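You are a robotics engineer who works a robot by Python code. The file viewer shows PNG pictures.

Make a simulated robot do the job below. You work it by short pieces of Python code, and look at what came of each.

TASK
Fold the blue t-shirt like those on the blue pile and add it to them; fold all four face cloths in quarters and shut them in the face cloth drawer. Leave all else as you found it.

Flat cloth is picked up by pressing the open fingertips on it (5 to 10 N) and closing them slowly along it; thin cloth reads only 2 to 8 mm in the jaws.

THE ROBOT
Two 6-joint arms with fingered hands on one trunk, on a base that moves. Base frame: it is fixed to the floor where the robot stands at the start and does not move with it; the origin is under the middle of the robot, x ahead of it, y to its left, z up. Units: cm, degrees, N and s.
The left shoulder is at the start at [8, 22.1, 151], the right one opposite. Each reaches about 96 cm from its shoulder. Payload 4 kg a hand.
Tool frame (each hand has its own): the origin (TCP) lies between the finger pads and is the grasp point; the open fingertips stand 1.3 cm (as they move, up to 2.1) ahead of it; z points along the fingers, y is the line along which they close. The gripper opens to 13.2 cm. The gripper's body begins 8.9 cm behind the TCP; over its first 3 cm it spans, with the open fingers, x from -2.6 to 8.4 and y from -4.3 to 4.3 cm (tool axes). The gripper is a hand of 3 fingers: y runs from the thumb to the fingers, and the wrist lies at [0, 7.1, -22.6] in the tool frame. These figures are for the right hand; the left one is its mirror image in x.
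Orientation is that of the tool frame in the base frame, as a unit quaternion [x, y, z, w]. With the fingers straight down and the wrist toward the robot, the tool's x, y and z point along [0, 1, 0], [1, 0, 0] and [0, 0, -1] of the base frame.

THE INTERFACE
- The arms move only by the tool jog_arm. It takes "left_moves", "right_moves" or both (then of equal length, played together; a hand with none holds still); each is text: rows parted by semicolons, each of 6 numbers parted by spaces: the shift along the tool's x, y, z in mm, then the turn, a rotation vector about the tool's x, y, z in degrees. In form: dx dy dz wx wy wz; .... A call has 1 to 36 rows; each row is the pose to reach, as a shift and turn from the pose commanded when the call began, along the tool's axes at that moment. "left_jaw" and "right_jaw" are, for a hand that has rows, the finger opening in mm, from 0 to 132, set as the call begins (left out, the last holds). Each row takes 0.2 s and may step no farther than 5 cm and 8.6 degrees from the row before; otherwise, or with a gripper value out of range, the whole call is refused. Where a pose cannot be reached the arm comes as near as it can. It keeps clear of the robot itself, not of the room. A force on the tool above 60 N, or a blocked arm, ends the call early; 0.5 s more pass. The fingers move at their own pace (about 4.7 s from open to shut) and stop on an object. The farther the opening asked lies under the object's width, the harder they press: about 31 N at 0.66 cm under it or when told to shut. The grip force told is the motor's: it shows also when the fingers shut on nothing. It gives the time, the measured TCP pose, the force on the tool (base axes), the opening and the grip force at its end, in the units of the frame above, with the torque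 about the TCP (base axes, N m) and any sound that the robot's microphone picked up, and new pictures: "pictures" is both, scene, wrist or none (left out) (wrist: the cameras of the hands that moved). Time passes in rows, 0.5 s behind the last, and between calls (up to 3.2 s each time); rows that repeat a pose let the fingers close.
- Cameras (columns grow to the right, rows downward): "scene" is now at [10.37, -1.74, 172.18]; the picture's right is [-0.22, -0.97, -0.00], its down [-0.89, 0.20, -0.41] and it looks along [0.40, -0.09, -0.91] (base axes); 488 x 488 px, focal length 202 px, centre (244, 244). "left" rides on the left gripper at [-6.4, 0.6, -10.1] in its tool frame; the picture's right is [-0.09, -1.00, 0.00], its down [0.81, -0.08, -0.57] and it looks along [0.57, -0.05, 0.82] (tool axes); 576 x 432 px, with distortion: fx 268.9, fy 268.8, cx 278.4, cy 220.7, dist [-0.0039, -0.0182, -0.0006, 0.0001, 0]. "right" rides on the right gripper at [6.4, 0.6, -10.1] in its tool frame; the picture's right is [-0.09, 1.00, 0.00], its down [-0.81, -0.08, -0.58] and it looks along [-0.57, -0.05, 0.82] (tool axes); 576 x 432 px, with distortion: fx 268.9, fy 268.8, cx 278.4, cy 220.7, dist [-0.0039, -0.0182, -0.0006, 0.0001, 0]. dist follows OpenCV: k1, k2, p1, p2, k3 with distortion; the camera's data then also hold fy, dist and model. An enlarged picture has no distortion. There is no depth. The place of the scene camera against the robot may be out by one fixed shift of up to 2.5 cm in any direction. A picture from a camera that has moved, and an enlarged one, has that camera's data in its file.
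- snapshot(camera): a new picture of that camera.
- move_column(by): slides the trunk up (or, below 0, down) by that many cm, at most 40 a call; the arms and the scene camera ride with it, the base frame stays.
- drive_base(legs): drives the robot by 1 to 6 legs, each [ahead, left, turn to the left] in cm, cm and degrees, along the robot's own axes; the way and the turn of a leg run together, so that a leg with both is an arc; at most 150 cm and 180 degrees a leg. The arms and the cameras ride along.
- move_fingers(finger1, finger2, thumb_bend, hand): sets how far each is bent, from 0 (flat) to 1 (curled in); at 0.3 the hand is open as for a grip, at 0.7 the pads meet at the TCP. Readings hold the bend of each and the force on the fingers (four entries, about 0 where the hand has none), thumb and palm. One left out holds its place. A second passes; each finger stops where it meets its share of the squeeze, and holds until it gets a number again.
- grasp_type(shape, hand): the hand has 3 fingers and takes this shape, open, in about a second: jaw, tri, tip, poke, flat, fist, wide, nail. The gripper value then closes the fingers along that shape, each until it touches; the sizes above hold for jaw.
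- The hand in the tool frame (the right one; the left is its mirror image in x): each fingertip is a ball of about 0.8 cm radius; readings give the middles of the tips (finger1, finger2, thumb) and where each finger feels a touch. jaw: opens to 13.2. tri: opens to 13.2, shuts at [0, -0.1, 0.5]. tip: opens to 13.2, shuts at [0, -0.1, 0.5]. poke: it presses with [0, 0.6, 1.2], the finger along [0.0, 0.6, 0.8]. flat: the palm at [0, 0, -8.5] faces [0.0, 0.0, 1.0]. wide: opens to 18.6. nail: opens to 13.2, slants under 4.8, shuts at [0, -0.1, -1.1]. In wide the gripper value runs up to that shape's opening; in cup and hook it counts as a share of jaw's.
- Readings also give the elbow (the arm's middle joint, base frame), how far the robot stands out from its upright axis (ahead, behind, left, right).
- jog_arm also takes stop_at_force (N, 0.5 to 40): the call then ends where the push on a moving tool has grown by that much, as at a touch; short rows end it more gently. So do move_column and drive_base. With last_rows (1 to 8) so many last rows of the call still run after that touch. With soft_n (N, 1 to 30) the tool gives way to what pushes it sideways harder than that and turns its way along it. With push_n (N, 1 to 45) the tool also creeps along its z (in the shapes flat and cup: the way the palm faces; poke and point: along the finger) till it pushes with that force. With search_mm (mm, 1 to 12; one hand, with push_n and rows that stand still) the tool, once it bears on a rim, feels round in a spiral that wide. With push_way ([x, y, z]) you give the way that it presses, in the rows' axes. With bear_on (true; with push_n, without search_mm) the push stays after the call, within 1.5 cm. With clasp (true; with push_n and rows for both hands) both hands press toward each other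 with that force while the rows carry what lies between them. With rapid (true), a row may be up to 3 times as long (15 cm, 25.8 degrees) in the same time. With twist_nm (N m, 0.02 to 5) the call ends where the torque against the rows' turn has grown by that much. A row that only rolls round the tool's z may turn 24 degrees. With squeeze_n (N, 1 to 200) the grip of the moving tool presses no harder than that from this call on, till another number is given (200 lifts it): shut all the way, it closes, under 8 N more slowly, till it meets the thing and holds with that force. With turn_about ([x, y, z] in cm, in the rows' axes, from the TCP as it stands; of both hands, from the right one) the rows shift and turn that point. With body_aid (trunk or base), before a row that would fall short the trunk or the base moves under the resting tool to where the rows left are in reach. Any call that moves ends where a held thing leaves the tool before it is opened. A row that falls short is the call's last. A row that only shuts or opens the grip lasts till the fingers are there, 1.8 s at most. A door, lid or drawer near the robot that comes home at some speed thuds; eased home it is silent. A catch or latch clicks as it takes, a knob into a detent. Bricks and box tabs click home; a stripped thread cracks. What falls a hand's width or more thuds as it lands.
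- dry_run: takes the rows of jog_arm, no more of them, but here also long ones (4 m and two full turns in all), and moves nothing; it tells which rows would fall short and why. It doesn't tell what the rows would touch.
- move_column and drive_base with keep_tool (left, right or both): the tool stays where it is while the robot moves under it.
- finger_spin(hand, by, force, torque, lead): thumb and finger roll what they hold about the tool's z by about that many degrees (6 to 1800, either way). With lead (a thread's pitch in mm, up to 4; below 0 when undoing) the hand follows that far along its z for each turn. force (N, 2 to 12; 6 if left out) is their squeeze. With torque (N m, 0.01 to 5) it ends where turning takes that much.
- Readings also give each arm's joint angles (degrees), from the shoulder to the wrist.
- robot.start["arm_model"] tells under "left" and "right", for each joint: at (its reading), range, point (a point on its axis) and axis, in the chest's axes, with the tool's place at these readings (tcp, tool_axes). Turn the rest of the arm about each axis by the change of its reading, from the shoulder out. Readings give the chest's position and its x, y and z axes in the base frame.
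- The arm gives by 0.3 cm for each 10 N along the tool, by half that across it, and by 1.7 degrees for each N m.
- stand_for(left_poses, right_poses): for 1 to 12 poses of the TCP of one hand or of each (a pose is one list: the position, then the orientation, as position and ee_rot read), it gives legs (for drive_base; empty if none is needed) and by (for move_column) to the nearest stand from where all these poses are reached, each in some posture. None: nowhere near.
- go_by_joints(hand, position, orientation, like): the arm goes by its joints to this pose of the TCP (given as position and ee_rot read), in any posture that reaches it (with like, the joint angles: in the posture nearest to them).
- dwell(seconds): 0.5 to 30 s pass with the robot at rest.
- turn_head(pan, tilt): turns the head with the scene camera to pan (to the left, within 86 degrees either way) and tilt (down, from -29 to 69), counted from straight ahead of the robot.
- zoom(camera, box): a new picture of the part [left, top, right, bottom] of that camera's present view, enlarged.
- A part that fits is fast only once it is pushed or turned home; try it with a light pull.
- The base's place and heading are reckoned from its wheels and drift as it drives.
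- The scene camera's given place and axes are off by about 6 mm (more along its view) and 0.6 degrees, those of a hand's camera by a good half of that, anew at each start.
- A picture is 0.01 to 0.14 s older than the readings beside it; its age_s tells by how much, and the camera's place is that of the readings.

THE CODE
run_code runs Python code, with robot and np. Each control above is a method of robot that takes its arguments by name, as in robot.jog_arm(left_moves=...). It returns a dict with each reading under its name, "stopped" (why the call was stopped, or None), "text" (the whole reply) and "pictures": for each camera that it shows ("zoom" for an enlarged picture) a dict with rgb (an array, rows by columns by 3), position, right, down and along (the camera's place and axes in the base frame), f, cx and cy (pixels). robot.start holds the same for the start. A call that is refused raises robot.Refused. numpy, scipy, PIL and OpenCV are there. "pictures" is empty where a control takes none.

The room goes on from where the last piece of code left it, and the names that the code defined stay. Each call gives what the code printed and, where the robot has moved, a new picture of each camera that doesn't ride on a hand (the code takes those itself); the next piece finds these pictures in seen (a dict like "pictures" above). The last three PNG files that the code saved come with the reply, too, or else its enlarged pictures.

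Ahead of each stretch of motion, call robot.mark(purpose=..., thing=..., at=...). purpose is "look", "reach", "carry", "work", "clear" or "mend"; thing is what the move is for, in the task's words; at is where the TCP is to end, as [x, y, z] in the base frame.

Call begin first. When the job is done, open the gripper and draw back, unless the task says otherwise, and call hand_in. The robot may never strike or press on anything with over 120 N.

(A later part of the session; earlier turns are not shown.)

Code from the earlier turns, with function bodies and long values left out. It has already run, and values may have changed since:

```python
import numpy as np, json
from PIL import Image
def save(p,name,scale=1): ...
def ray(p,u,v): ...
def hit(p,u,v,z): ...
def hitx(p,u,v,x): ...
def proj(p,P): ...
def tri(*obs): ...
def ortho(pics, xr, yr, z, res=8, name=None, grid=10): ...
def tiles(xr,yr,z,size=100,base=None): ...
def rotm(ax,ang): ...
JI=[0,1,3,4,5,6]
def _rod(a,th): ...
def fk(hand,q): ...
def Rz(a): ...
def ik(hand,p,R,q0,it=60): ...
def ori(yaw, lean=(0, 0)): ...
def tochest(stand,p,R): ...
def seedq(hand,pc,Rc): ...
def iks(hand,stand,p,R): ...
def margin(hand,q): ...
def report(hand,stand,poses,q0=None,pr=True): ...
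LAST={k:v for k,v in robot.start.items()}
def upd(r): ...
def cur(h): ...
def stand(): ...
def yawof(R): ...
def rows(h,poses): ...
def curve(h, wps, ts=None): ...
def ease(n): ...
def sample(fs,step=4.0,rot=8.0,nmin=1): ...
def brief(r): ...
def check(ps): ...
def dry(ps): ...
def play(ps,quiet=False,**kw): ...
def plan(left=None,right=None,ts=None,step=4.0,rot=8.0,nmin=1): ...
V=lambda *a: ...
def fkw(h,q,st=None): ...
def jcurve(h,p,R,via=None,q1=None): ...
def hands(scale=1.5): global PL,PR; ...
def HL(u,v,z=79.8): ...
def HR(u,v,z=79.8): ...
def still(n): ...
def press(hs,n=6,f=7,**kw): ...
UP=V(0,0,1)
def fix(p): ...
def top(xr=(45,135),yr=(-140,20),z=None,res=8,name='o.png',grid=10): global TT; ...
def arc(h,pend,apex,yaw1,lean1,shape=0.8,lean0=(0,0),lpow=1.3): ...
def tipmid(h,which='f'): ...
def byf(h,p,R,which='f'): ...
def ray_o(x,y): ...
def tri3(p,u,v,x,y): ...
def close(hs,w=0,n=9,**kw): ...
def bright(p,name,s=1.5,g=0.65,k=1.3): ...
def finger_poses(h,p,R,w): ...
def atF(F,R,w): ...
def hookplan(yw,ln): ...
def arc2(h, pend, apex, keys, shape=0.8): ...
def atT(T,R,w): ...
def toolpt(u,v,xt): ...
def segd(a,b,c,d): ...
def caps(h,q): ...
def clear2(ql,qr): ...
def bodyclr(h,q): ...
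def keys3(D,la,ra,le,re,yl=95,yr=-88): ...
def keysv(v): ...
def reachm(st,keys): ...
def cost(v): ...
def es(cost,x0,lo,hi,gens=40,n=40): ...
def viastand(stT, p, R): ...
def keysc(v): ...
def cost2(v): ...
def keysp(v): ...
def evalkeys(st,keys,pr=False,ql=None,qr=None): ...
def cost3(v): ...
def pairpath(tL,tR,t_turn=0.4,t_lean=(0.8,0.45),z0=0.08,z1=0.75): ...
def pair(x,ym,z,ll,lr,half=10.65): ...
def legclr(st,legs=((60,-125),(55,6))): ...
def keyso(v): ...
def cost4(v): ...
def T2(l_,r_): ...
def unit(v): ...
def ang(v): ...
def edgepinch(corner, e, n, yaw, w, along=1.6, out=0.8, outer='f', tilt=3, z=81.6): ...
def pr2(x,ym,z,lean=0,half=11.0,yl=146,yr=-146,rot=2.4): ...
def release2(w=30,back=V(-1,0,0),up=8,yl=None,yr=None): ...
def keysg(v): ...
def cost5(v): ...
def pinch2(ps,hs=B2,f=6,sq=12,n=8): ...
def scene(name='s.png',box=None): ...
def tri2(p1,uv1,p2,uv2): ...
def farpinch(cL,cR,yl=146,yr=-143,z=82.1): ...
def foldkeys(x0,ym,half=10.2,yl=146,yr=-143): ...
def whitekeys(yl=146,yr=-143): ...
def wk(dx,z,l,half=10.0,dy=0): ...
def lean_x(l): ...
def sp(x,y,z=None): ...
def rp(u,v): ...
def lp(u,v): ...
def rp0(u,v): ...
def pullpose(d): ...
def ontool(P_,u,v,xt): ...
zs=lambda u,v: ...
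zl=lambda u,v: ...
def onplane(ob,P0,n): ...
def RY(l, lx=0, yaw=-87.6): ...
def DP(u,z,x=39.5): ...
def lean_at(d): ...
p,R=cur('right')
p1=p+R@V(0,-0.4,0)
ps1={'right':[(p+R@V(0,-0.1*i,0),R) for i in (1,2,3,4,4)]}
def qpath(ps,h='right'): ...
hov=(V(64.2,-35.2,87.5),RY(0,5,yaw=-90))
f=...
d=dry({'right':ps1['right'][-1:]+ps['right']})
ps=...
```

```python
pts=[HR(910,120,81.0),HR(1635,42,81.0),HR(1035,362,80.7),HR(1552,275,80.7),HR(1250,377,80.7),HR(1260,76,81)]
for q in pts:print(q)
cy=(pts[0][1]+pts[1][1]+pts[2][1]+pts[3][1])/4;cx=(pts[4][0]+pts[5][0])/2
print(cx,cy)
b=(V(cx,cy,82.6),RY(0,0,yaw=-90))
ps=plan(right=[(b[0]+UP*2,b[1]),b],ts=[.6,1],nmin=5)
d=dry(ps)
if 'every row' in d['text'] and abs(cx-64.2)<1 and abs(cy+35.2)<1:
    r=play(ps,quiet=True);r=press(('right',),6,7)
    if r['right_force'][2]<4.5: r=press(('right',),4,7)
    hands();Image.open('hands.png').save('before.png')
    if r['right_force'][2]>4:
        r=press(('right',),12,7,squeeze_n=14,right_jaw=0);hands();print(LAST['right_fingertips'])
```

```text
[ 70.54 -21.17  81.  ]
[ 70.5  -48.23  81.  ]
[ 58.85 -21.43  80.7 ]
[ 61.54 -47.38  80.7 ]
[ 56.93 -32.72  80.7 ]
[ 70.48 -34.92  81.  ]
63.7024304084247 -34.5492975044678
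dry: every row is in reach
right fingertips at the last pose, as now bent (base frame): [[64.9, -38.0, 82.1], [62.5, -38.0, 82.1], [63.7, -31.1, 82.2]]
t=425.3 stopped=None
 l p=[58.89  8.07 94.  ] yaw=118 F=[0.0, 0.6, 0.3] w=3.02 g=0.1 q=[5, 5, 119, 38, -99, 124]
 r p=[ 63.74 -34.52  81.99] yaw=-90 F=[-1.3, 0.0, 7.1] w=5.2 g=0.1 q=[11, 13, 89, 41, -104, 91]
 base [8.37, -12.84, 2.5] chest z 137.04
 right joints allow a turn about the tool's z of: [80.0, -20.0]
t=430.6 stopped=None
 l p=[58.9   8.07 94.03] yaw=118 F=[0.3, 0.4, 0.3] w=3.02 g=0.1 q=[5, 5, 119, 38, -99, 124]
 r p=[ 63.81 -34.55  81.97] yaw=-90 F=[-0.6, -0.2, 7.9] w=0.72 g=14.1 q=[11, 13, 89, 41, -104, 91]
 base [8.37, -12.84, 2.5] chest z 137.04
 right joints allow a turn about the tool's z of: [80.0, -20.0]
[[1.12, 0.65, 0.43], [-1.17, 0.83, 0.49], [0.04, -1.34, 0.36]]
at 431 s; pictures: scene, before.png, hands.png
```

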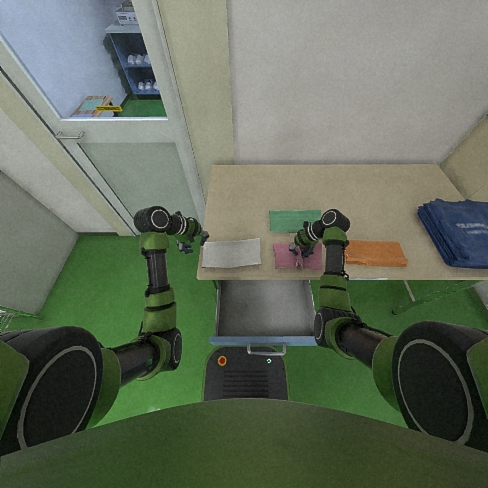

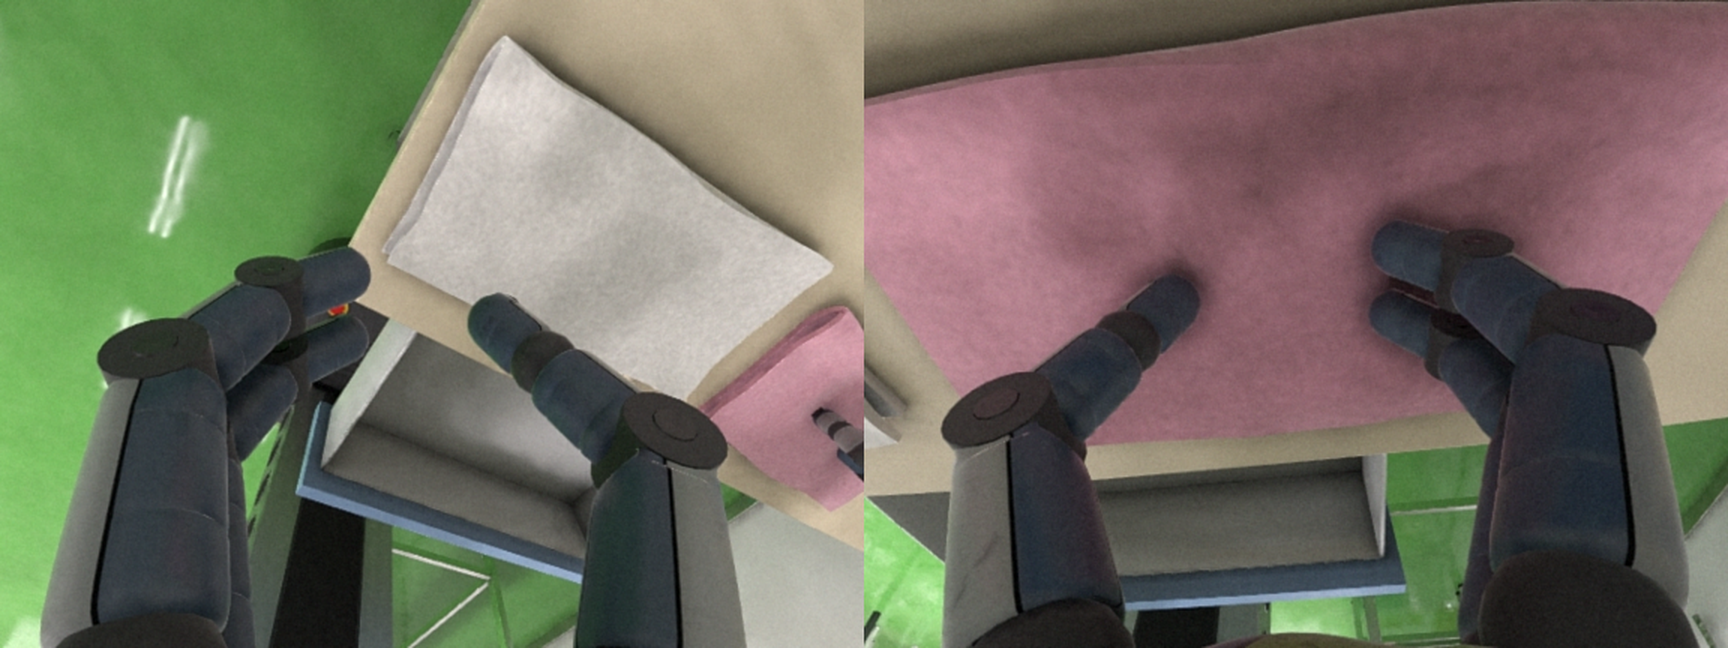

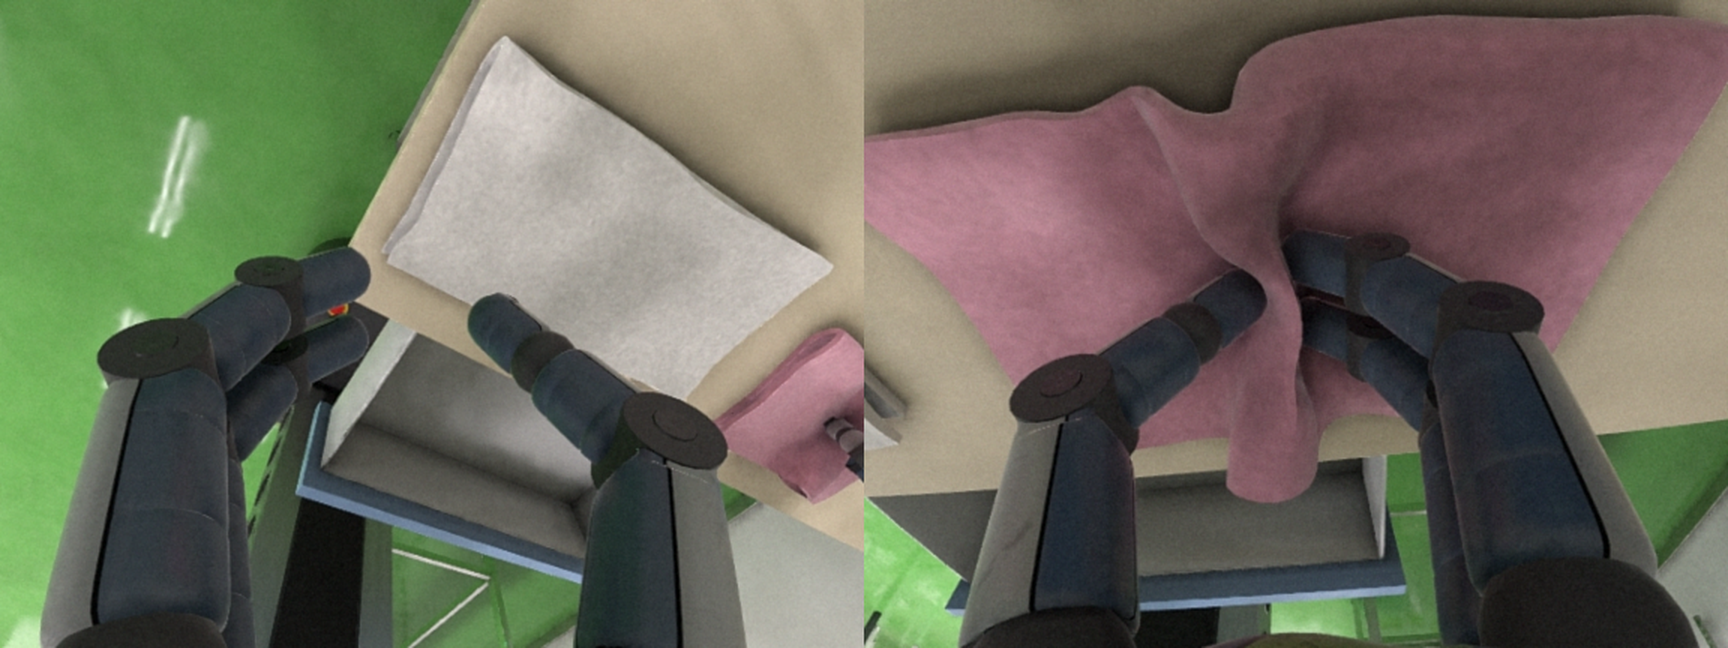

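```python
robot.mark(purpose='work',thing='pink face cloth',at=[63,-34.5,94.5])
p,R=cur('right')
ps=plan(right=[(p+V(0,0,5),RY(0,1,yaw=-90)),(p+V(-0.5,0,12.7),RY(-4,8,yaw=-89))],step=1.8,rot=4)
check(ps);d=dry(ps)
if 'every row' in d['text']:
    r=play(ps);hands();scene(box=[250,190,360,300])
    ZL=robot.zoom(camera='left',box=[416,270,576,390])['pictures']['zoom'];Image.fromarray(ZL['rgb']).save('zl.png')
```

```text
right n 9 max err 0.1 cm 0.3 deg min margin 0 min elbow z 101 end q [  10.   13.  111.   42. -115.  100.]
dry: every row is in reach
right fingertips at the last pose, as now bent (base frame): [[64.5, -35.3, 94.2], [62.1, -35.5, 93.8], [63.3, -33.2, 93.9]]
t=432.8 stopped=None
 l p=[58.93  8.05 94.01] yaw=118 F=[0.0, 0.3, 0.7] w=3.02 g=0.1 q=[5, 5, 119, 38, -99, 124]
 r p=[ 63.26 -34.62  94.36] yaw=-89 F=[0.6, 0.2, -0.9] w=0.68 g=13.9 q=[10, 13, 111, 42, -116, 100]
 base [8.37, -12.84, 2.5] chest z 137.03
 right joints allow a turn about the tool's z of: [80.0, 0.0]
at 435 s; pictures: scene, hands.png, s.png, zl.png
```

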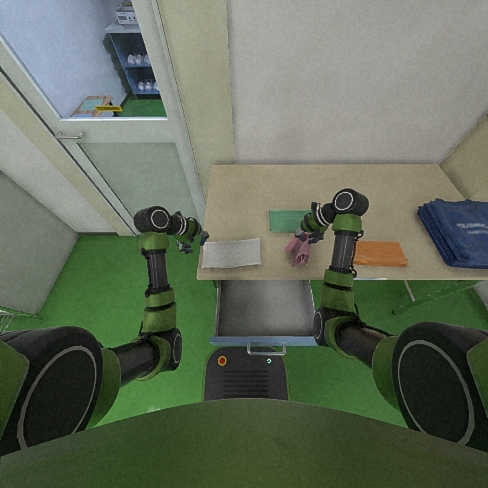

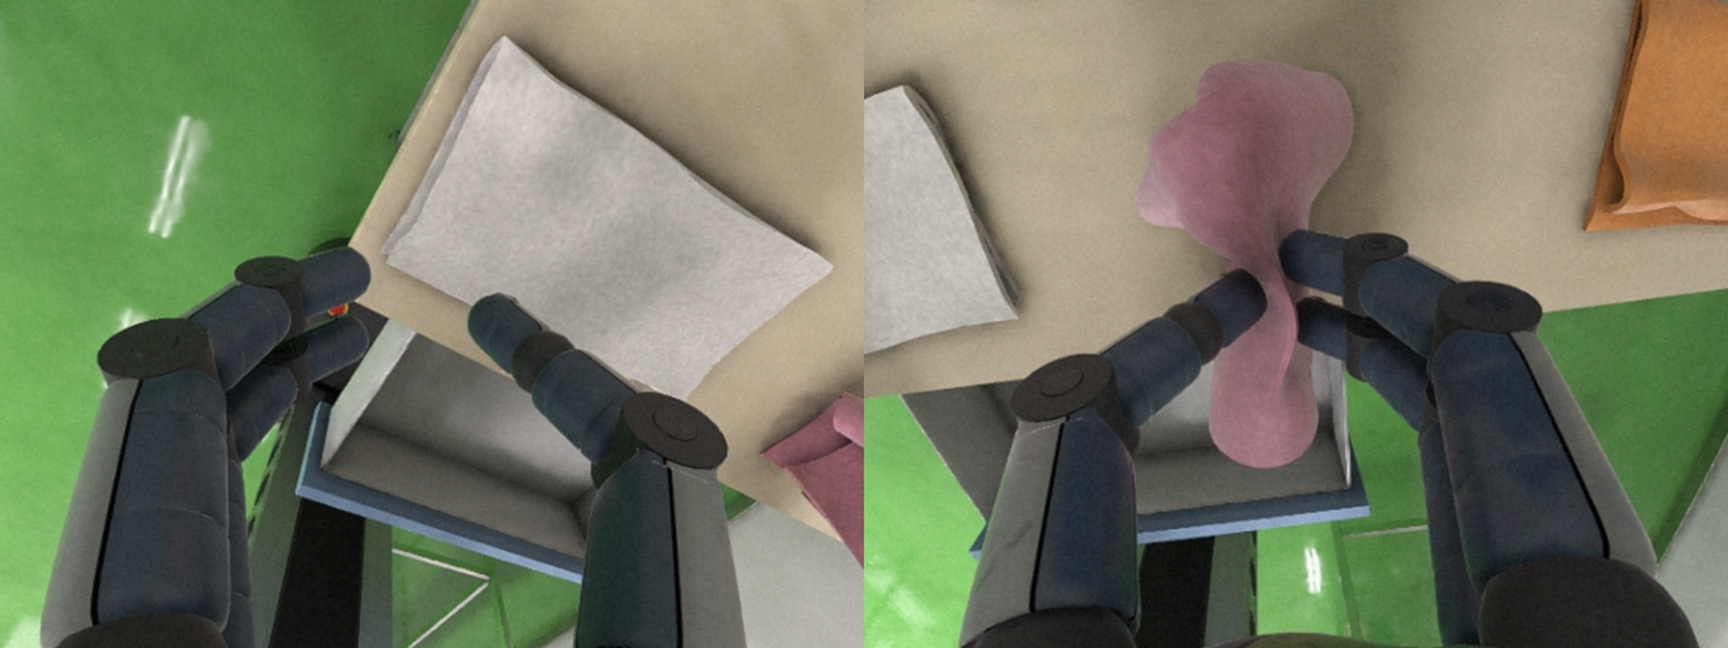

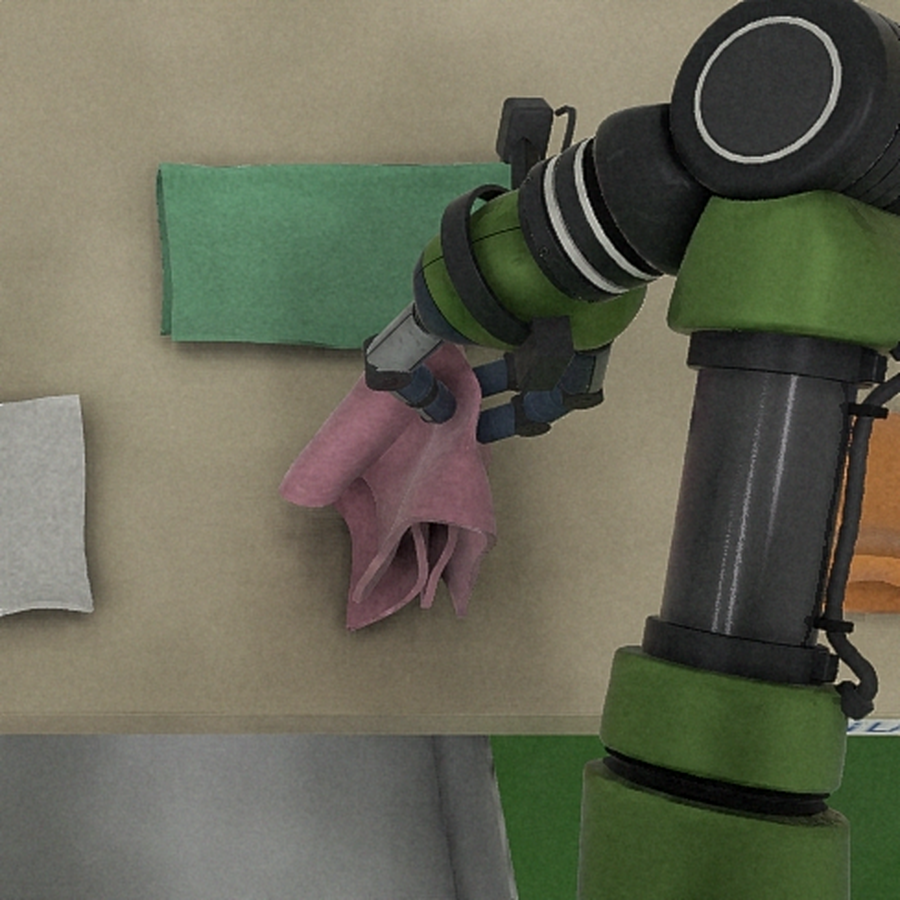

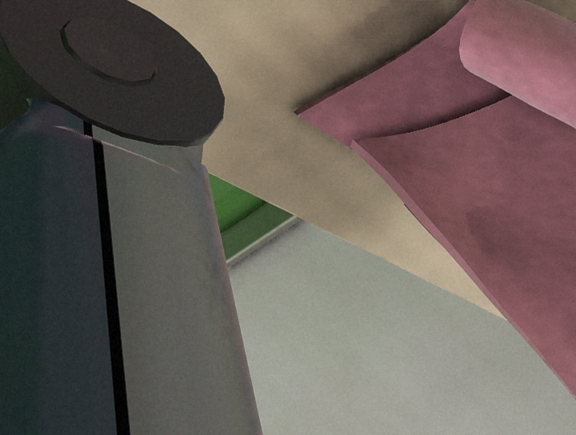

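```python
scene('s.png',box=[270,215,335,280])
ZR=robot.zoom(camera='right',box=[130,10,390,330])['pictures']['zoom'];Image.fromarray(np.clip((ZR['rgb']/255.)**0.7*255,0,255).astype(np.uint8)).resize((ZR['rgb'].shape[1]*2,ZR['rgb'].shape[0]*2),Image.LANCZOS).save('zr.png')
```

```text
at 435 s; pictures: s.png, zr.png
```

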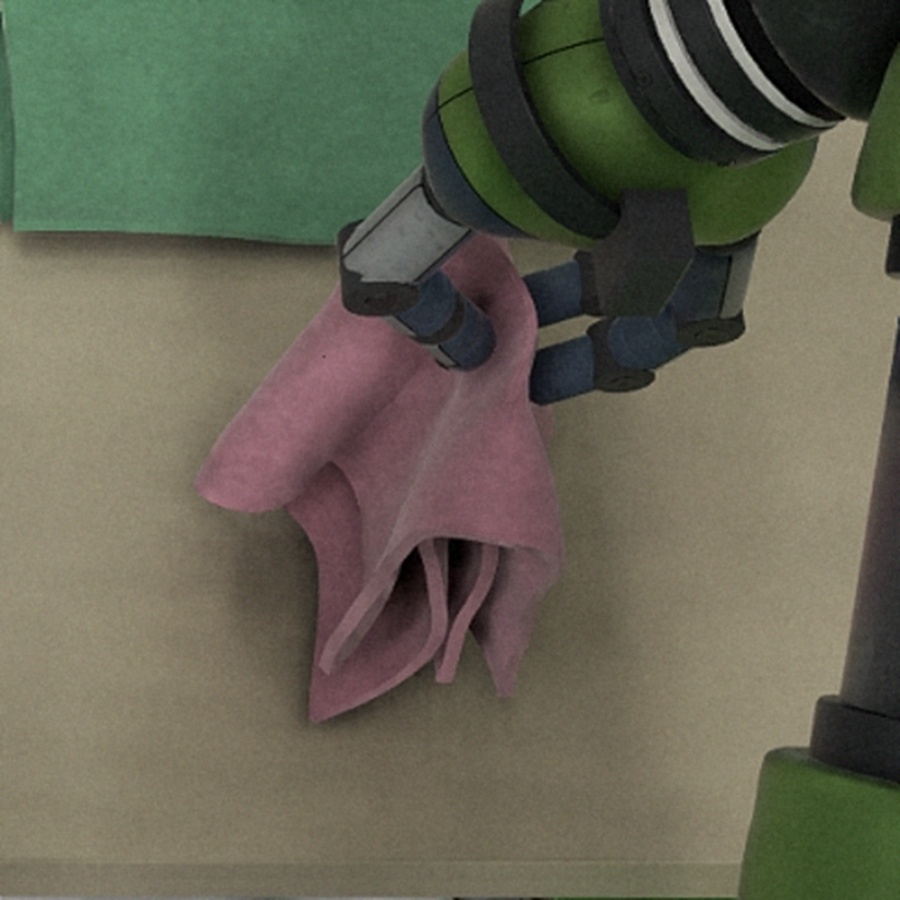

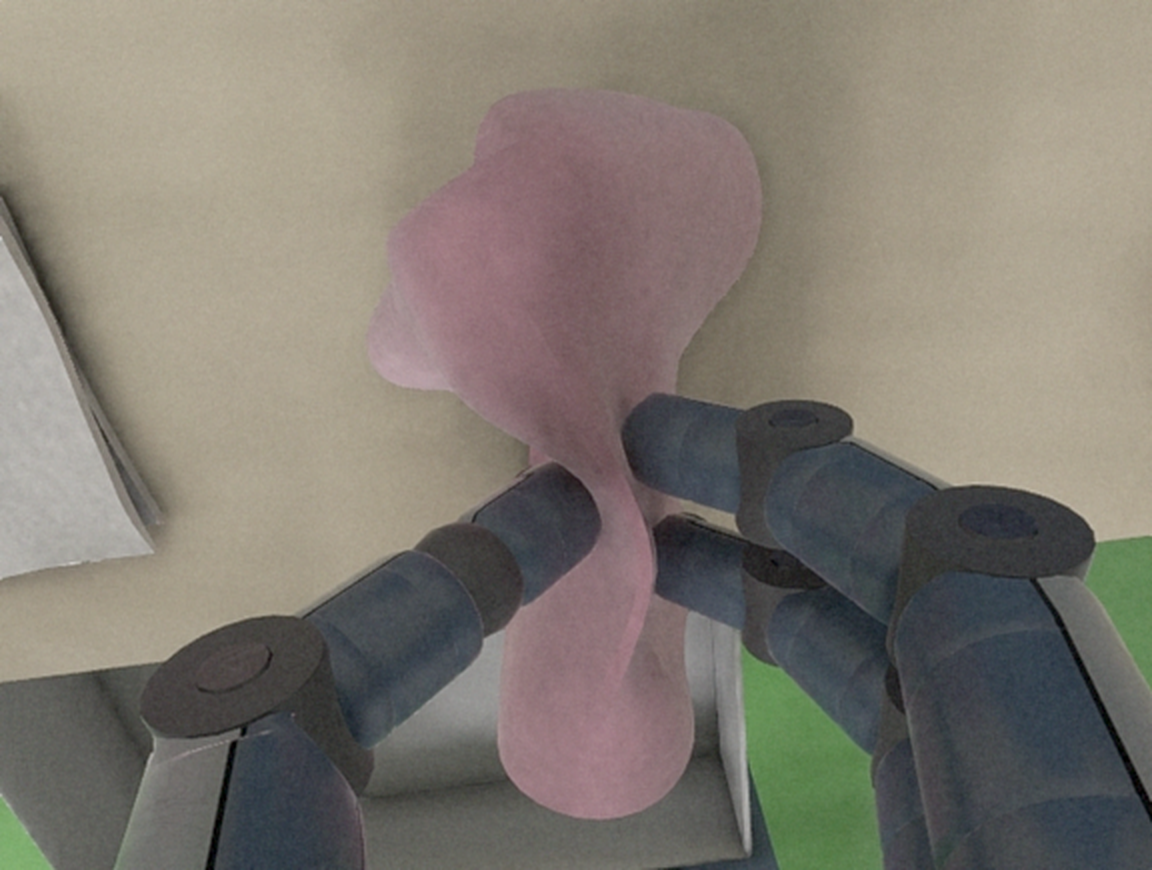

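```python
p,R=cur('right')
for lx in (4,10):
  W=[(-38,92.6,6,8+lx/2),(-42,89.8,16,7+lx/2),(-46,86.8,26,5+lx/2),(-49,84.4,34,3+lx/2)]
  ps=plan(right=[(V(63.3,y,z),RY(l,x_,yaw=-90)) for y,z,l,x_ in W],step=2.0,rot=5);qpath(ps);print()
for zc in (137,145,150):
  st=(*stand()[:3],zc)
  for k_ in [(V(63.3,-38,92.6),RY(8,0,yaw=-90)),(V(63.3,-42,89.8),RY(20,0,yaw=-90)),(V(63.3,-49,84.4),RY(38,0,yaw=-90))]:
    q,e,er=iks('right',st,*k_);print(zc,np.round(k_[0]),np.round(q[JI]),'err %.1f %.1f'%(e,er))
```

```text
[ 63.3 -35.1  94.2] yaw -89 [  12.   13.  110.   44. -115.   99.] e 0.0 b 8.3 [ 60. -41. 117.]
[ 63.3 -36.   93.7] yaw -89 [  14.   13.  109.   47. -115.   97.] e 0.0 b 8.5 [ 60. -43. 116.]
[ 63.3 -37.3  93. ] yaw -89 [  18.   12.  107.   51. -114.   95.] e 0.0 b 8.9 [ 60. -46. 115.]
[ 63.3 -38.7  92.2] yaw -89 [  21.   13.  104.   54. -114.   92.] e 0.0 b 9.5 [ 60. -49. 113.]
[ 63.3 -40.1  91.2] yaw -89 [  25.   14.  100.   58. -115.   90.] e 0.0 b 10.3 [ 60. -52. 112.]
[ 63.3 -41.7  90.1] yaw -89 [  28.   15.   95.   61. -115.   87.] e 0.3 b 11.4 [ 60. -54. 110.]
[ 63.3 -43.1  89. ] yaw -89 [  30.   16.   89.   63. -115.   84.] e 0.7 b 12.6 [ 60. -57. 108.]
[ 63.3 -44.6  87.9] yaw -89 [  33.   19.   83.   65. -115.   81.] e 1.1 b 14.1 [ 61. -60. 106.]
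[ 63.3 -46.   86.8] yaw -89 [  35.   21.   75.   67. -115.   78.] e 1.6 b 15.7 [ 61. -62. 104.]
[ 63.3 -47.4  85.7] yaw -89 [  37.   24.   67.   68. -115.   75.] e 2.0 b 17.6 [ 62. -65. 102.]
[ 63.3 -48.5  84.8] yaw -89 [  39.   27.   60.   68. -115.   72.] e 2.3 b 19.3 [ 62. -67. 100.]
[ 63.3 -49.   84.4] yaw -89 [  39.   29.   55.   68. -115.   70.] e 2.5 b 20.3 [ 62. -68.  99.]

[ 63.3 -35.   94.2] yaw -89 [  12.   13.  110.   43. -115.   99.] e 0.0 b 8.2 [ 60. -41. 117.]
[ 63.3 -35.9  93.8] yaw -89 [  14.   12.  110.   46. -114.   97.] e 0.0 b 8.2 [ 60. -43. 116.]
[ 63.3 -37.   93.2] yaw -89 [  18.   11.  109.   50. -113.   94.] e 0.0 b 8.3 [ 59. -46. 115.]
[ 63.3 -38.3  92.4] yaw -89 [  21.   11.  106.   54. -112.   91.] e 0.0 b 8.6 [ 58. -48. 113.]
[ 63.3 -39.8  91.4] yaw -89 [  25.   12.  102.   58. -113.   88.] e 0.0 b 9.4 [ 59. -51. 112.]
[ 63.3 -41.4  90.2] yaw -88 [  28.   13.   97.   61. -114.   85.] e 0.0 b 10.5 [ 59. -54. 110.]
[ 63.3 -42.9  89.1] yaw -88 [  31.   15.   92.   64. -115.   83.] e 0.1 b 11.7 [ 59. -57. 108.]
[ 63.3 -44.5  88. ] yaw -88 [  33.   17.   85.   66. -115.   80.] e 0.7 b 13.2 [ 60. -60. 106.]
[ 63.3 -45.9  86.8] yaw -88 [  36.   20.   78.   68. -115.   77.] e 1.2 b 14.9 [ 60. -62. 104.]
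[ 63.3 -47.4  85.7] yaw -88 [  38.   23.   70.   69. -115.   73.] e 1.7 b 16.8 [ 61. -65. 102.]
[ 63.3 -48.5  84.8] yaw -88 [  39.   26.   62.   69. -115.   70.] e 2.1 b 18.6 [ 61. -67. 100.]
[ 63.3 -49.   84.4] yaw -88 [  40.   27.   58.   69. -115.   68.] e 2.2 b 19.5 [ 61. -68.  99.]

137 [ 63. -38.  93.] [  19.   18.   98.   54. -115.  100.] err 1.6 4.1
137 [ 63. -42.  90.] [  28.   20.   85.   64. -115.   92.] err 1.9 5.0
137 [ 63. -49.  84.] [  39.   35.   44.   68. -115.   69.] err 3.0 7.8
145 [ 63. -38.  93.] [  19.   15.   88.   50. -111.   89.] err 0.0 0.0
145 [ 63. -42.  90.] [  28.   20.   72.   58. -114.   79.] err 0.0 0.0
145 [ 63. -49.  84.] [  39.   37.   27.   59. -115.   54.] err 1.8 0.9
150 [ 63. -38.  93.] [  19.   15.   80.   48. -106.   83.] err 0.0 0.0
150 [ 63. -42.  90.] [  28.   21.   62.   55. -108.   71.] err 0.0 0.0
150 [ 63. -49.  84.] [  39.   37.   22.   56. -112.   48.] err 4.8 2.8
at 435 s; pictures: none, as the robot has not moved
```

```python
W=[(63.0,-38,92.8,4,9),(62.3,-42,90.0,11,9),(61.5,-46,86.8,17,8),(61,-49,84.0,21,7)]
ps=plan(right=[(V(x,y,z),RY(l,x_,yaw=-90)) for x,y,z,l,x_ in W],step=2.0,rot=5);check(ps);d=dry(ps)
if 'every row' in d['text']:
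    robot.mark(purpose='work',thing='pink face cloth',at=[61,-49,84])
    r=play(ps);hands();scene(box=[260,205,350,295])
```

```text
right n 11 max err 1.9 cm 4.9 deg min margin 0 min elbow z 101 end q [  38.   19.   76.   60. -115.   72.]
dry: right hand would fall short: row 6, 7, 8, 9, 10, 11 (row 6: joint 5 at its end (1 is at the shoulder); short by 2.0 cm and 3.0 degrees; the last pose is in reach with the trunk moved by 5.0 cm; with body_aid the robot looks for a place from which the rows are in reach)
right fingertips at the last pose, as now bent (base frame): [[62.3, -49.5, 83.5], [59.9, -49.6, 83.1], [61.1, -47.6, 84.2]]
at 435 s; pictures: scene
```

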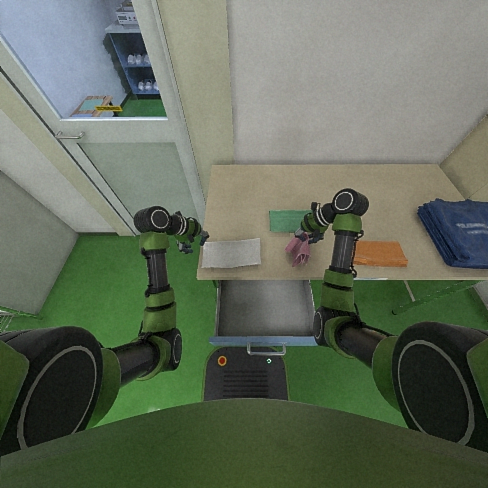

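```python
W=[(63.2,-38,92.8,3,10,-91),(62.8,-42,90.0,9,11,-94),(62.2,-46,86.8,14,11,-96),(61.8,-49,84.0,18,10,-97)]
ps=plan(right=[(V(x,y,z),RY(l,x_,yaw=yw)) for x,y,z,l,x_,yw in W],step=2.0,rot=5);check(ps);d=dry(ps)
if 'every row' in d['text']:
    robot.mark(purpose='work',thing='pink face cloth',at=[61.8,-49,84])
    r=play(ps);hands();scene(box=[260,205,350,295])
```

```text
right n 11 max err 0.0 cm 0.0 deg min margin 0 min elbow z 101 end q [  38.   16.   81.   60. -114.   77.]
dry: every row is in reach
right fingertips at the last pose, as now bent (base frame): [[63.1, -49.7, 83.6], [60.7, -49.4, 83.1], [62.1, -47.6, 84.1]]
t=438.3 stopped=None
 l p=[58.92  8.   94.01] yaw=118 F=[0.2, 0.3, 0.6] w=3.02 g=0.1 q=[5, 5, 119, 38, -99, 124]
 r p=[ 61.86 -49.04  83.95] yaw=-96 F=[0.6, 0.5, -0.6] w=0.7 g=14.2 q=[38, 16, 82, 60, -114, 77]
 base [8.37, -12.84, 2.5] chest z 137.03
 right joints allow a turn about the tool's z of: [100.0, 0.0]
at 438 s; pictures: scene, hands.png, s.png
```

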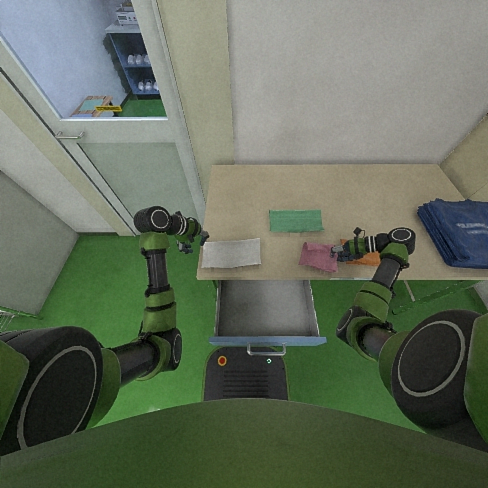

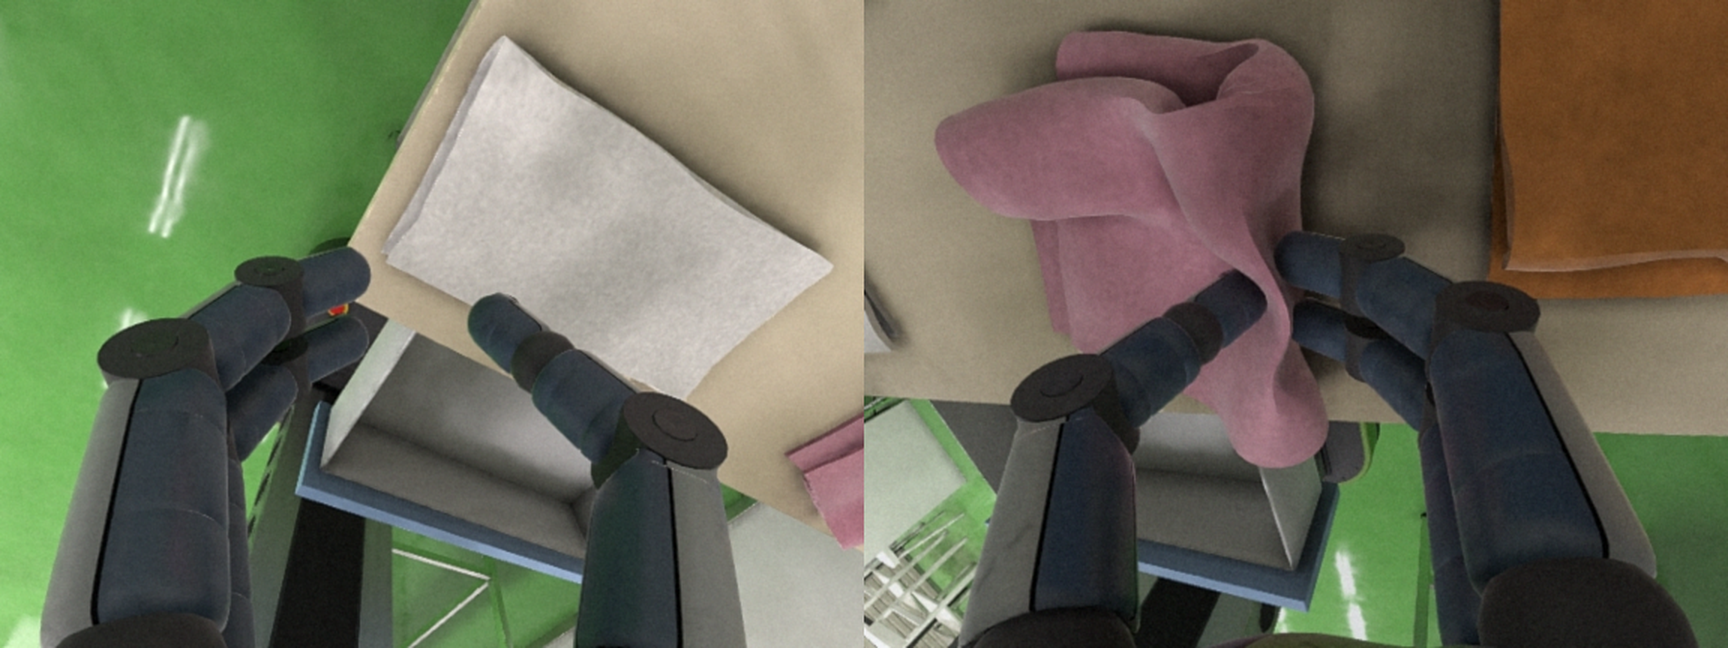

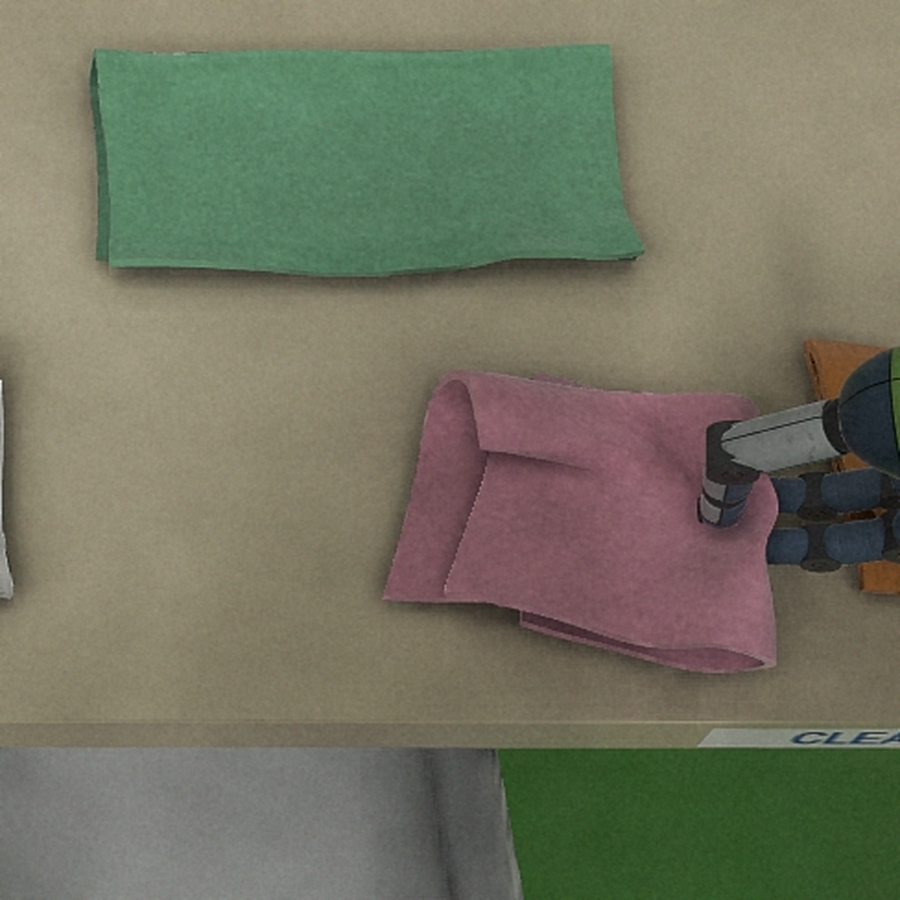

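```python
ZF=64.0
def q2keys(side,zf=ZF,u0=1.8,x=39.5,lx=(14,10,6,3,0,0,0,0)):
    # side=-1: right stack (fold toward the right wall)
    W=[(u0-5.5,25.8,3),(u0+1.5,23.6,4),(u0+7.5,21,6),(u0+12.5,16.8,8),(u0+16,10.6,10),(u0+12.5,12.2,0),(u0+6.7,9,-14),(u0+2.4,3.6,-26)]
    return [(DP(side*u,zf+z,x),RY(-side*l,lx_)) for (u,z,l),lx_ in zip(W,lx)]
s=stand()
for zc in (141,146,150):
    st=(*s[:3],zc);print('chest',zc)
    for side in (-1,1):
        keys=([(V(64,-15,82),RY(0)),(V(62,-12,106.5),RY(0,8)),(V(45,-17,104),RY(0,20))] if side<0 else [(V(67,-57,82),RY(0)),(V(64,-60,106.5),RY(0,20)),(V(45,-30,104),RY(0,25))])+q2keys(side)
        for k_ in keys:
            q,e,er=iks('right',st,*k_);print('  ',np.round(k_[0]),np.round(q[JI]),'err %.1f %.1f'%(e,er),'body %.1f'%bodyclr('right',q))
```

```text
chest 141
   [ 64. -15.  82.] [-13.  16.  78.  39. -85. 102.] err 0.0 0.1 body 5.8
   [ 62. -12. 106.] [ -18.   21.  113.   38. -109.  126.] err 0.0 0.0 body 7.6
   [ 45. -17. 104.] [-25. -13. 147.  29. -99. 122.] err 0.5 0.8 body 0.9
   [ 39. -17.  90.] [-26. -30. 134.  33. -74. 111.] err 0.0 0.0 body 2.2
   [ 40. -24.  88.] [ -3. -31. 131.  43. -88.  93.] err 0.0 0.0 body 3.2
   [ 40. -30.  85.] [  16.  -27.  124.   47. -102.   80.] err 0.0 0.0 body -0.8
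   [ 40. -35.  81.] [  29.  -22.  114.   46. -110.   70.] err 0.0 0.0 body -2.0
   [ 40. -39.  75.] [  35.  -15.   98.   42. -111.   60.] err 0.0 0.0 body -0.6
   [ 40. -35.  76.] [  21.  -21.  108.   38. -100.   71.] err 0.0 0.0 body -0.6
   [ 40. -29.  73.] [ -8. -23. 105.  26. -80.  94.] err 0.0 0.0 body 3.1
   [ 40. -25.  68.] [-29. -16.  90.  13. -68. 115.] err 0.0 0.0 body 1.6
   [ 67. -57.  82.] [  33.   34.   50.   34. -106.   60.] err 0.0 0.0 body 21.8
   [ 64. -60. 106.] [  43.   29.   99.   57. -115.   77.] err 5.6 14.8 body 20.7
   [ 45. -30. 104.] [  11.  -22.  147.   47. -108.   94.] err 3.6 5.7 body 1.0
   [ 40. -24.  90.] [-11. -33. 137.  34. -84.  99.] err 0.0 0.0 body 3.7
   [ 39. -18.  88.] [-30. -26. 130.  27. -78. 117.] err 0.0 0.0 body 2.1
   [ 39. -12.  85.] [-41. -18. 120.  22. -76. 129.] err 0.0 0.0 body 0.5
   [39. -7. 81.] [-48. -10. 108.  20. -72. 135.] err 0.0 0.0 body -2.3
   [39. -3. 75.] [-51.  -4.  91.  20. -65. 136.] err 0.0 0.0 body -2.2
   [39. -7. 76.] [-42. -12. 100.  32. -63. 124.] err 0.0 0.0 body -1.2
   [ 39. -12.  73.] [-22. -19.  96.  56. -65.  93.] err 0.0 0.0 body 2.5
   [ 39. -17.  68.] [ -2. -16.  78.  69. -77.  65.] err 0.0 0.0 body 2.9
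chest 146
   [ 64. -15.  82.] [-13.  17.  69.  40. -78.  97.] err 0.0 0.0 body 6.3
   [ 62. -12. 106.] [ -18.   17.  110.   36. -102.  121.] err 0.0 0.0 body 5.5
   [ 45. -17. 104.] [-25. -18. 142.  28. -89. 116.] err 0.0 0.1 body 1.8
   [ 39. -17.  90.] [-26. -30. 126.  35. -67. 106.] err 0.0 0.0 body 2.1
   [ 40. -24.  88.] [ -3. -31. 123.  44. -82.  87.] err 0.0 0.0 body 3.3
   [ 40. -30.  85.] [ 16. -27. 116.  46. -97.  74.] err 0.0 0.0 body -0.8
   [ 40. -35.  81.] [  29.  -21.  104.   44. -104.   64.] err 0.0 0.0 body -1.6
   [ 40. -39.  75.] [  35.  -13.   87.   40. -104.   54.] err 0.0 0.0 body 0.3
   [ 40. -35.  76.] [ 21. -20.  98.  37. -94.  67.] err 0.0 0.0 body -0.2
   [ 40. -29.  73.] [ -8. -20.  95.  27. -72.  90.] err 0.0 0.0 body 3.0
   [ 40. -25.  68.] [-29. -12.  78.  14. -59. 112.] err 0.0 0.0 body 1.0
   [ 67. -57.  82.] [ 33.  39.  33.  33. -95.  53.] err 0.0 0.0 body 24.1
   [ 64. -60. 106.] [  43.   25.   95.   53. -115.   70.] err 4.0 10.4 body 18.7
   [ 45. -30. 104.] [  11.  -27.  146.   45. -100.   86.] err 0.0 0.0 body 0.3
   [ 40. -24.  90.] [-11. -33. 129.  35. -77.  94.] err 0.0 0.0 body 3.7
   [ 39. -18.  88.] [-30. -26. 122.  28. -70. 113.] err 0.0 0.0 body 2.0
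   [ 39. -12.  85.] [-41. -18. 112.  23. -68. 126.] err 0.0 0.0 body 0.8
   [39. -7. 81.] [-48. -10.  99.  21. -64. 132.] err 0.0 0.0 body -2.3
   [39. -3. 75.] [-51.  -2.  80.  22. -57. 133.] err 0.0 0.0 body -2.6
   [39. -7. 76.] [-42. -10.  90.  35. -56. 118.] err 0.0 0.0 body -1.3
   [ 39. -12.  73.] [-22. -16.  85.  60. -60.  85.] err 0.0 0.0 body 2.2
   [ 39. -17.  68.] [ -2. -10.  63.  72. -74.  56.] err 0.0 0.0 body 2.9
chest 150
   [ 64. -15.  82.] [-13.  19.  59.  41. -72.  91.] err 0.0 0.0 body 7.2
   [ 62. -12. 106.] [-18.  14. 107.  36. -97. 117.] err 0.0 0.0 body 4.3
   [ 45. -17. 104.] [-25. -22. 137.  29. -82. 112.] err 0.0 0.0 body 2.5
   [ 39. -17.  90.] [-27. -30. 119.  37. -61. 101.] err 0.0 0.0 body 2.1
   [ 40. -24.  88.] [ -3. -30. 116.  45. -77.  82.] err 0.0 0.0 body 3.3
   [ 40. -30.  85.] [ 16. -26. 108.  45. -92.  70.] err 0.0 0.0 body -0.6
   [ 40. -35.  81.] [  29.  -19.   96.   43. -100.   59.] err 0.0 0.0 body -1.1
   [ 40. -39.  75.] [ 35. -10.  77.  39. -99.  49.] err 0.0 0.0 body 1.4
   [ 40. -35.  76.] [ 21. -17.  89.  37. -89.  63.] err 0.0 0.0 body 0.3
   [ 40. -29.  73.] [ -8. -18.  85.  28. -67.  87.] err 0.0 0.0 body 2.9
   [ 40. -25.  68.] [-29.  -8.  66.  16. -52. 110.] err 0.0 0.0 body 0.5
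   [ 67. -57.  82.] [ 33.  51.   2.  33. -79.  43.] err 1.3 0.7 body 28.9
   [ 64. -60. 106.] [  43.   23.   92.   50. -115.   64.] err 2.5 6.4 body 17.5
   [ 45. -30. 104.] [ 11. -29. 141.  44. -94.  80.] err 0.0 0.0 body 0.0
   [ 40. -24.  90.] [-11. -33. 122.  36. -72.  90.] err 0.0 0.0 body 3.7
   [ 39. -18.  88.] [-30. -26. 115.  29. -65. 110.] err 0.0 0.0 body 2.0
   [ 39. -12.  85.] [-42. -17. 105.  24. -62. 123.] err 0.0 0.1 body 0.9
   [39. -7. 81.] [-48.  -9.  91.  22. -58. 129.] err 0.0 0.0 body -2.3
   [39. -3. 75.] [-51.   1.  71.  24. -50. 129.] err 0.0 0.0 body -2.9
   [39. -7. 76.] [-42.  -8.  81.  38. -50. 113.] err 0.0 0.0 body -1.4
   [ 39. -12.  73.] [-22. -13.  74.  63. -57.  77.] err 0.0 0.0 body 1.7
   [ 39. -17.  68.] [ -2.  -3.  46.  75. -71.  46.] err 0.0 0.0 body 2.9
at 438 s; pictures: none, as the robot has not moved
```

```python
p,R=cur('right')
hov=(V(65.2,-16.5,87.5),RY(0,2,yaw=-85))
f=[(p+V(0,-.2,.3),R),(p+V(0,-1.0,2.5),R),(p+V(0.3,0.5,7.5),RY(8,10,yaw=-96)),(V(64,-32,91),RY(0,6,yaw=-90)),hov]
ps=plan(right=f,ts=[.2,.36,.55,.8,1],nmin=18);check(ps);d=dry(ps)
if 'every row' in d['text']:
    k=next(i for i,x in enumerate(ps['right']) if x[0][2]>90)+1
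    robot.mark(purpose='clear',thing='pink face cloth',at=[float(v) for v in f[2][0]])
    r=play({'right':ps['right'][:k]},quiet=True,right_jaw=34)
    robot.mark(purpose='reach',thing='white face cloth',at=[65.2,-16.5,82])
    r=play({'right':ps['right'][k:]})
    hands();scene(box=[260,205,350,295])
```

```text
right n 23 max err 1.1 cm 2.9 deg min margin 0 min elbow z 101 end q [-11.  17.  92.  40. -98. 107.]
dry: right hand would fall short: row 9, 10, 11, 12, 13, 14 (row 9: joint 5 at its end (1 is at the shoulder); short by 1.1 cm and 1.0 degrees; another posture of the arm reaches the last pose; with body_aid the robot looks for a place from which the rows are in reach)
right fingertips at the last pose, as now bent (base frame): [[66.4, -17.0, 87.4], [64.1, -17.3, 87.3], [65.1, -15.1, 87.4]]
at 438 s; pictures: scene
```

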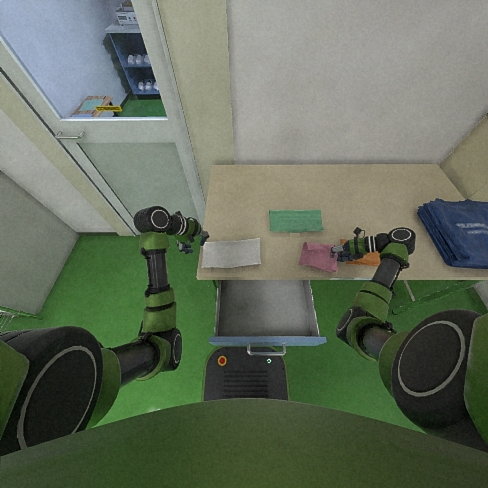

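```python
f=[(p+V(0,-.2,.3),R),(p+V(0,-1.0,2.5),RY(16,13,yaw=-98)),(p+V(0.5,0.5,7.0),RY(8,17,yaw=-99)),(V(64,-32,90.5),RY(0,9,yaw=-91)),hov]
ps=plan(right=f,ts=[.2,.36,.55,.8,1],nmin=18);check(ps);d=dry(ps)
if 'every row' in d['text']:
    k=next(i for i,x in enumerate(ps['right']) if x[0][2]>90)+1
    robot.mark(purpose='clear',thing='pink face cloth',at=[float(v) for v in f[2][0]])
    r=play({'right':ps['right'][:k]},quiet=True,right_jaw=34)
    robot.mark(purpose='reach',thing='white face cloth',at=[65.2,-16.5,82])
    r=play({'right':ps['right'][k:]})
    hands();scene(box=[260,205,350,295])
```

```text
right n 23 max err 0.0 cm 0.0 deg min margin 1 min elbow z 101 end q [-11.  17.  92.  40. -98. 107.]
dry: every row is in reach
right fingertips at the last pose, as now bent (base frame): [[66.4, -17.0, 87.4], [64.1, -17.3, 87.3], [65.1, -15.1, 87.4]]
t=445.5 stopped=None
 l p=[58.93  8.08 93.99] yaw=118 F=[0.2, 0.3, 0.5] w=3.02 g=0.1 q=[5, 5, 119, 38, -99, 124]
 r p=[ 65.13 -16.45  87.54] yaw=-85 F=[-0.1, -0.2, -0.2] w=3.45 g=0.1 q=[-11, 17, 92, 40, -98, 108]
 base [8.37, -12.84, 2.5] chest z 137.03
 right joints allow a turn about the tool's z of: [60.0, -30.0]
at 445 s; pictures: scene, hands.png, s.png
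```

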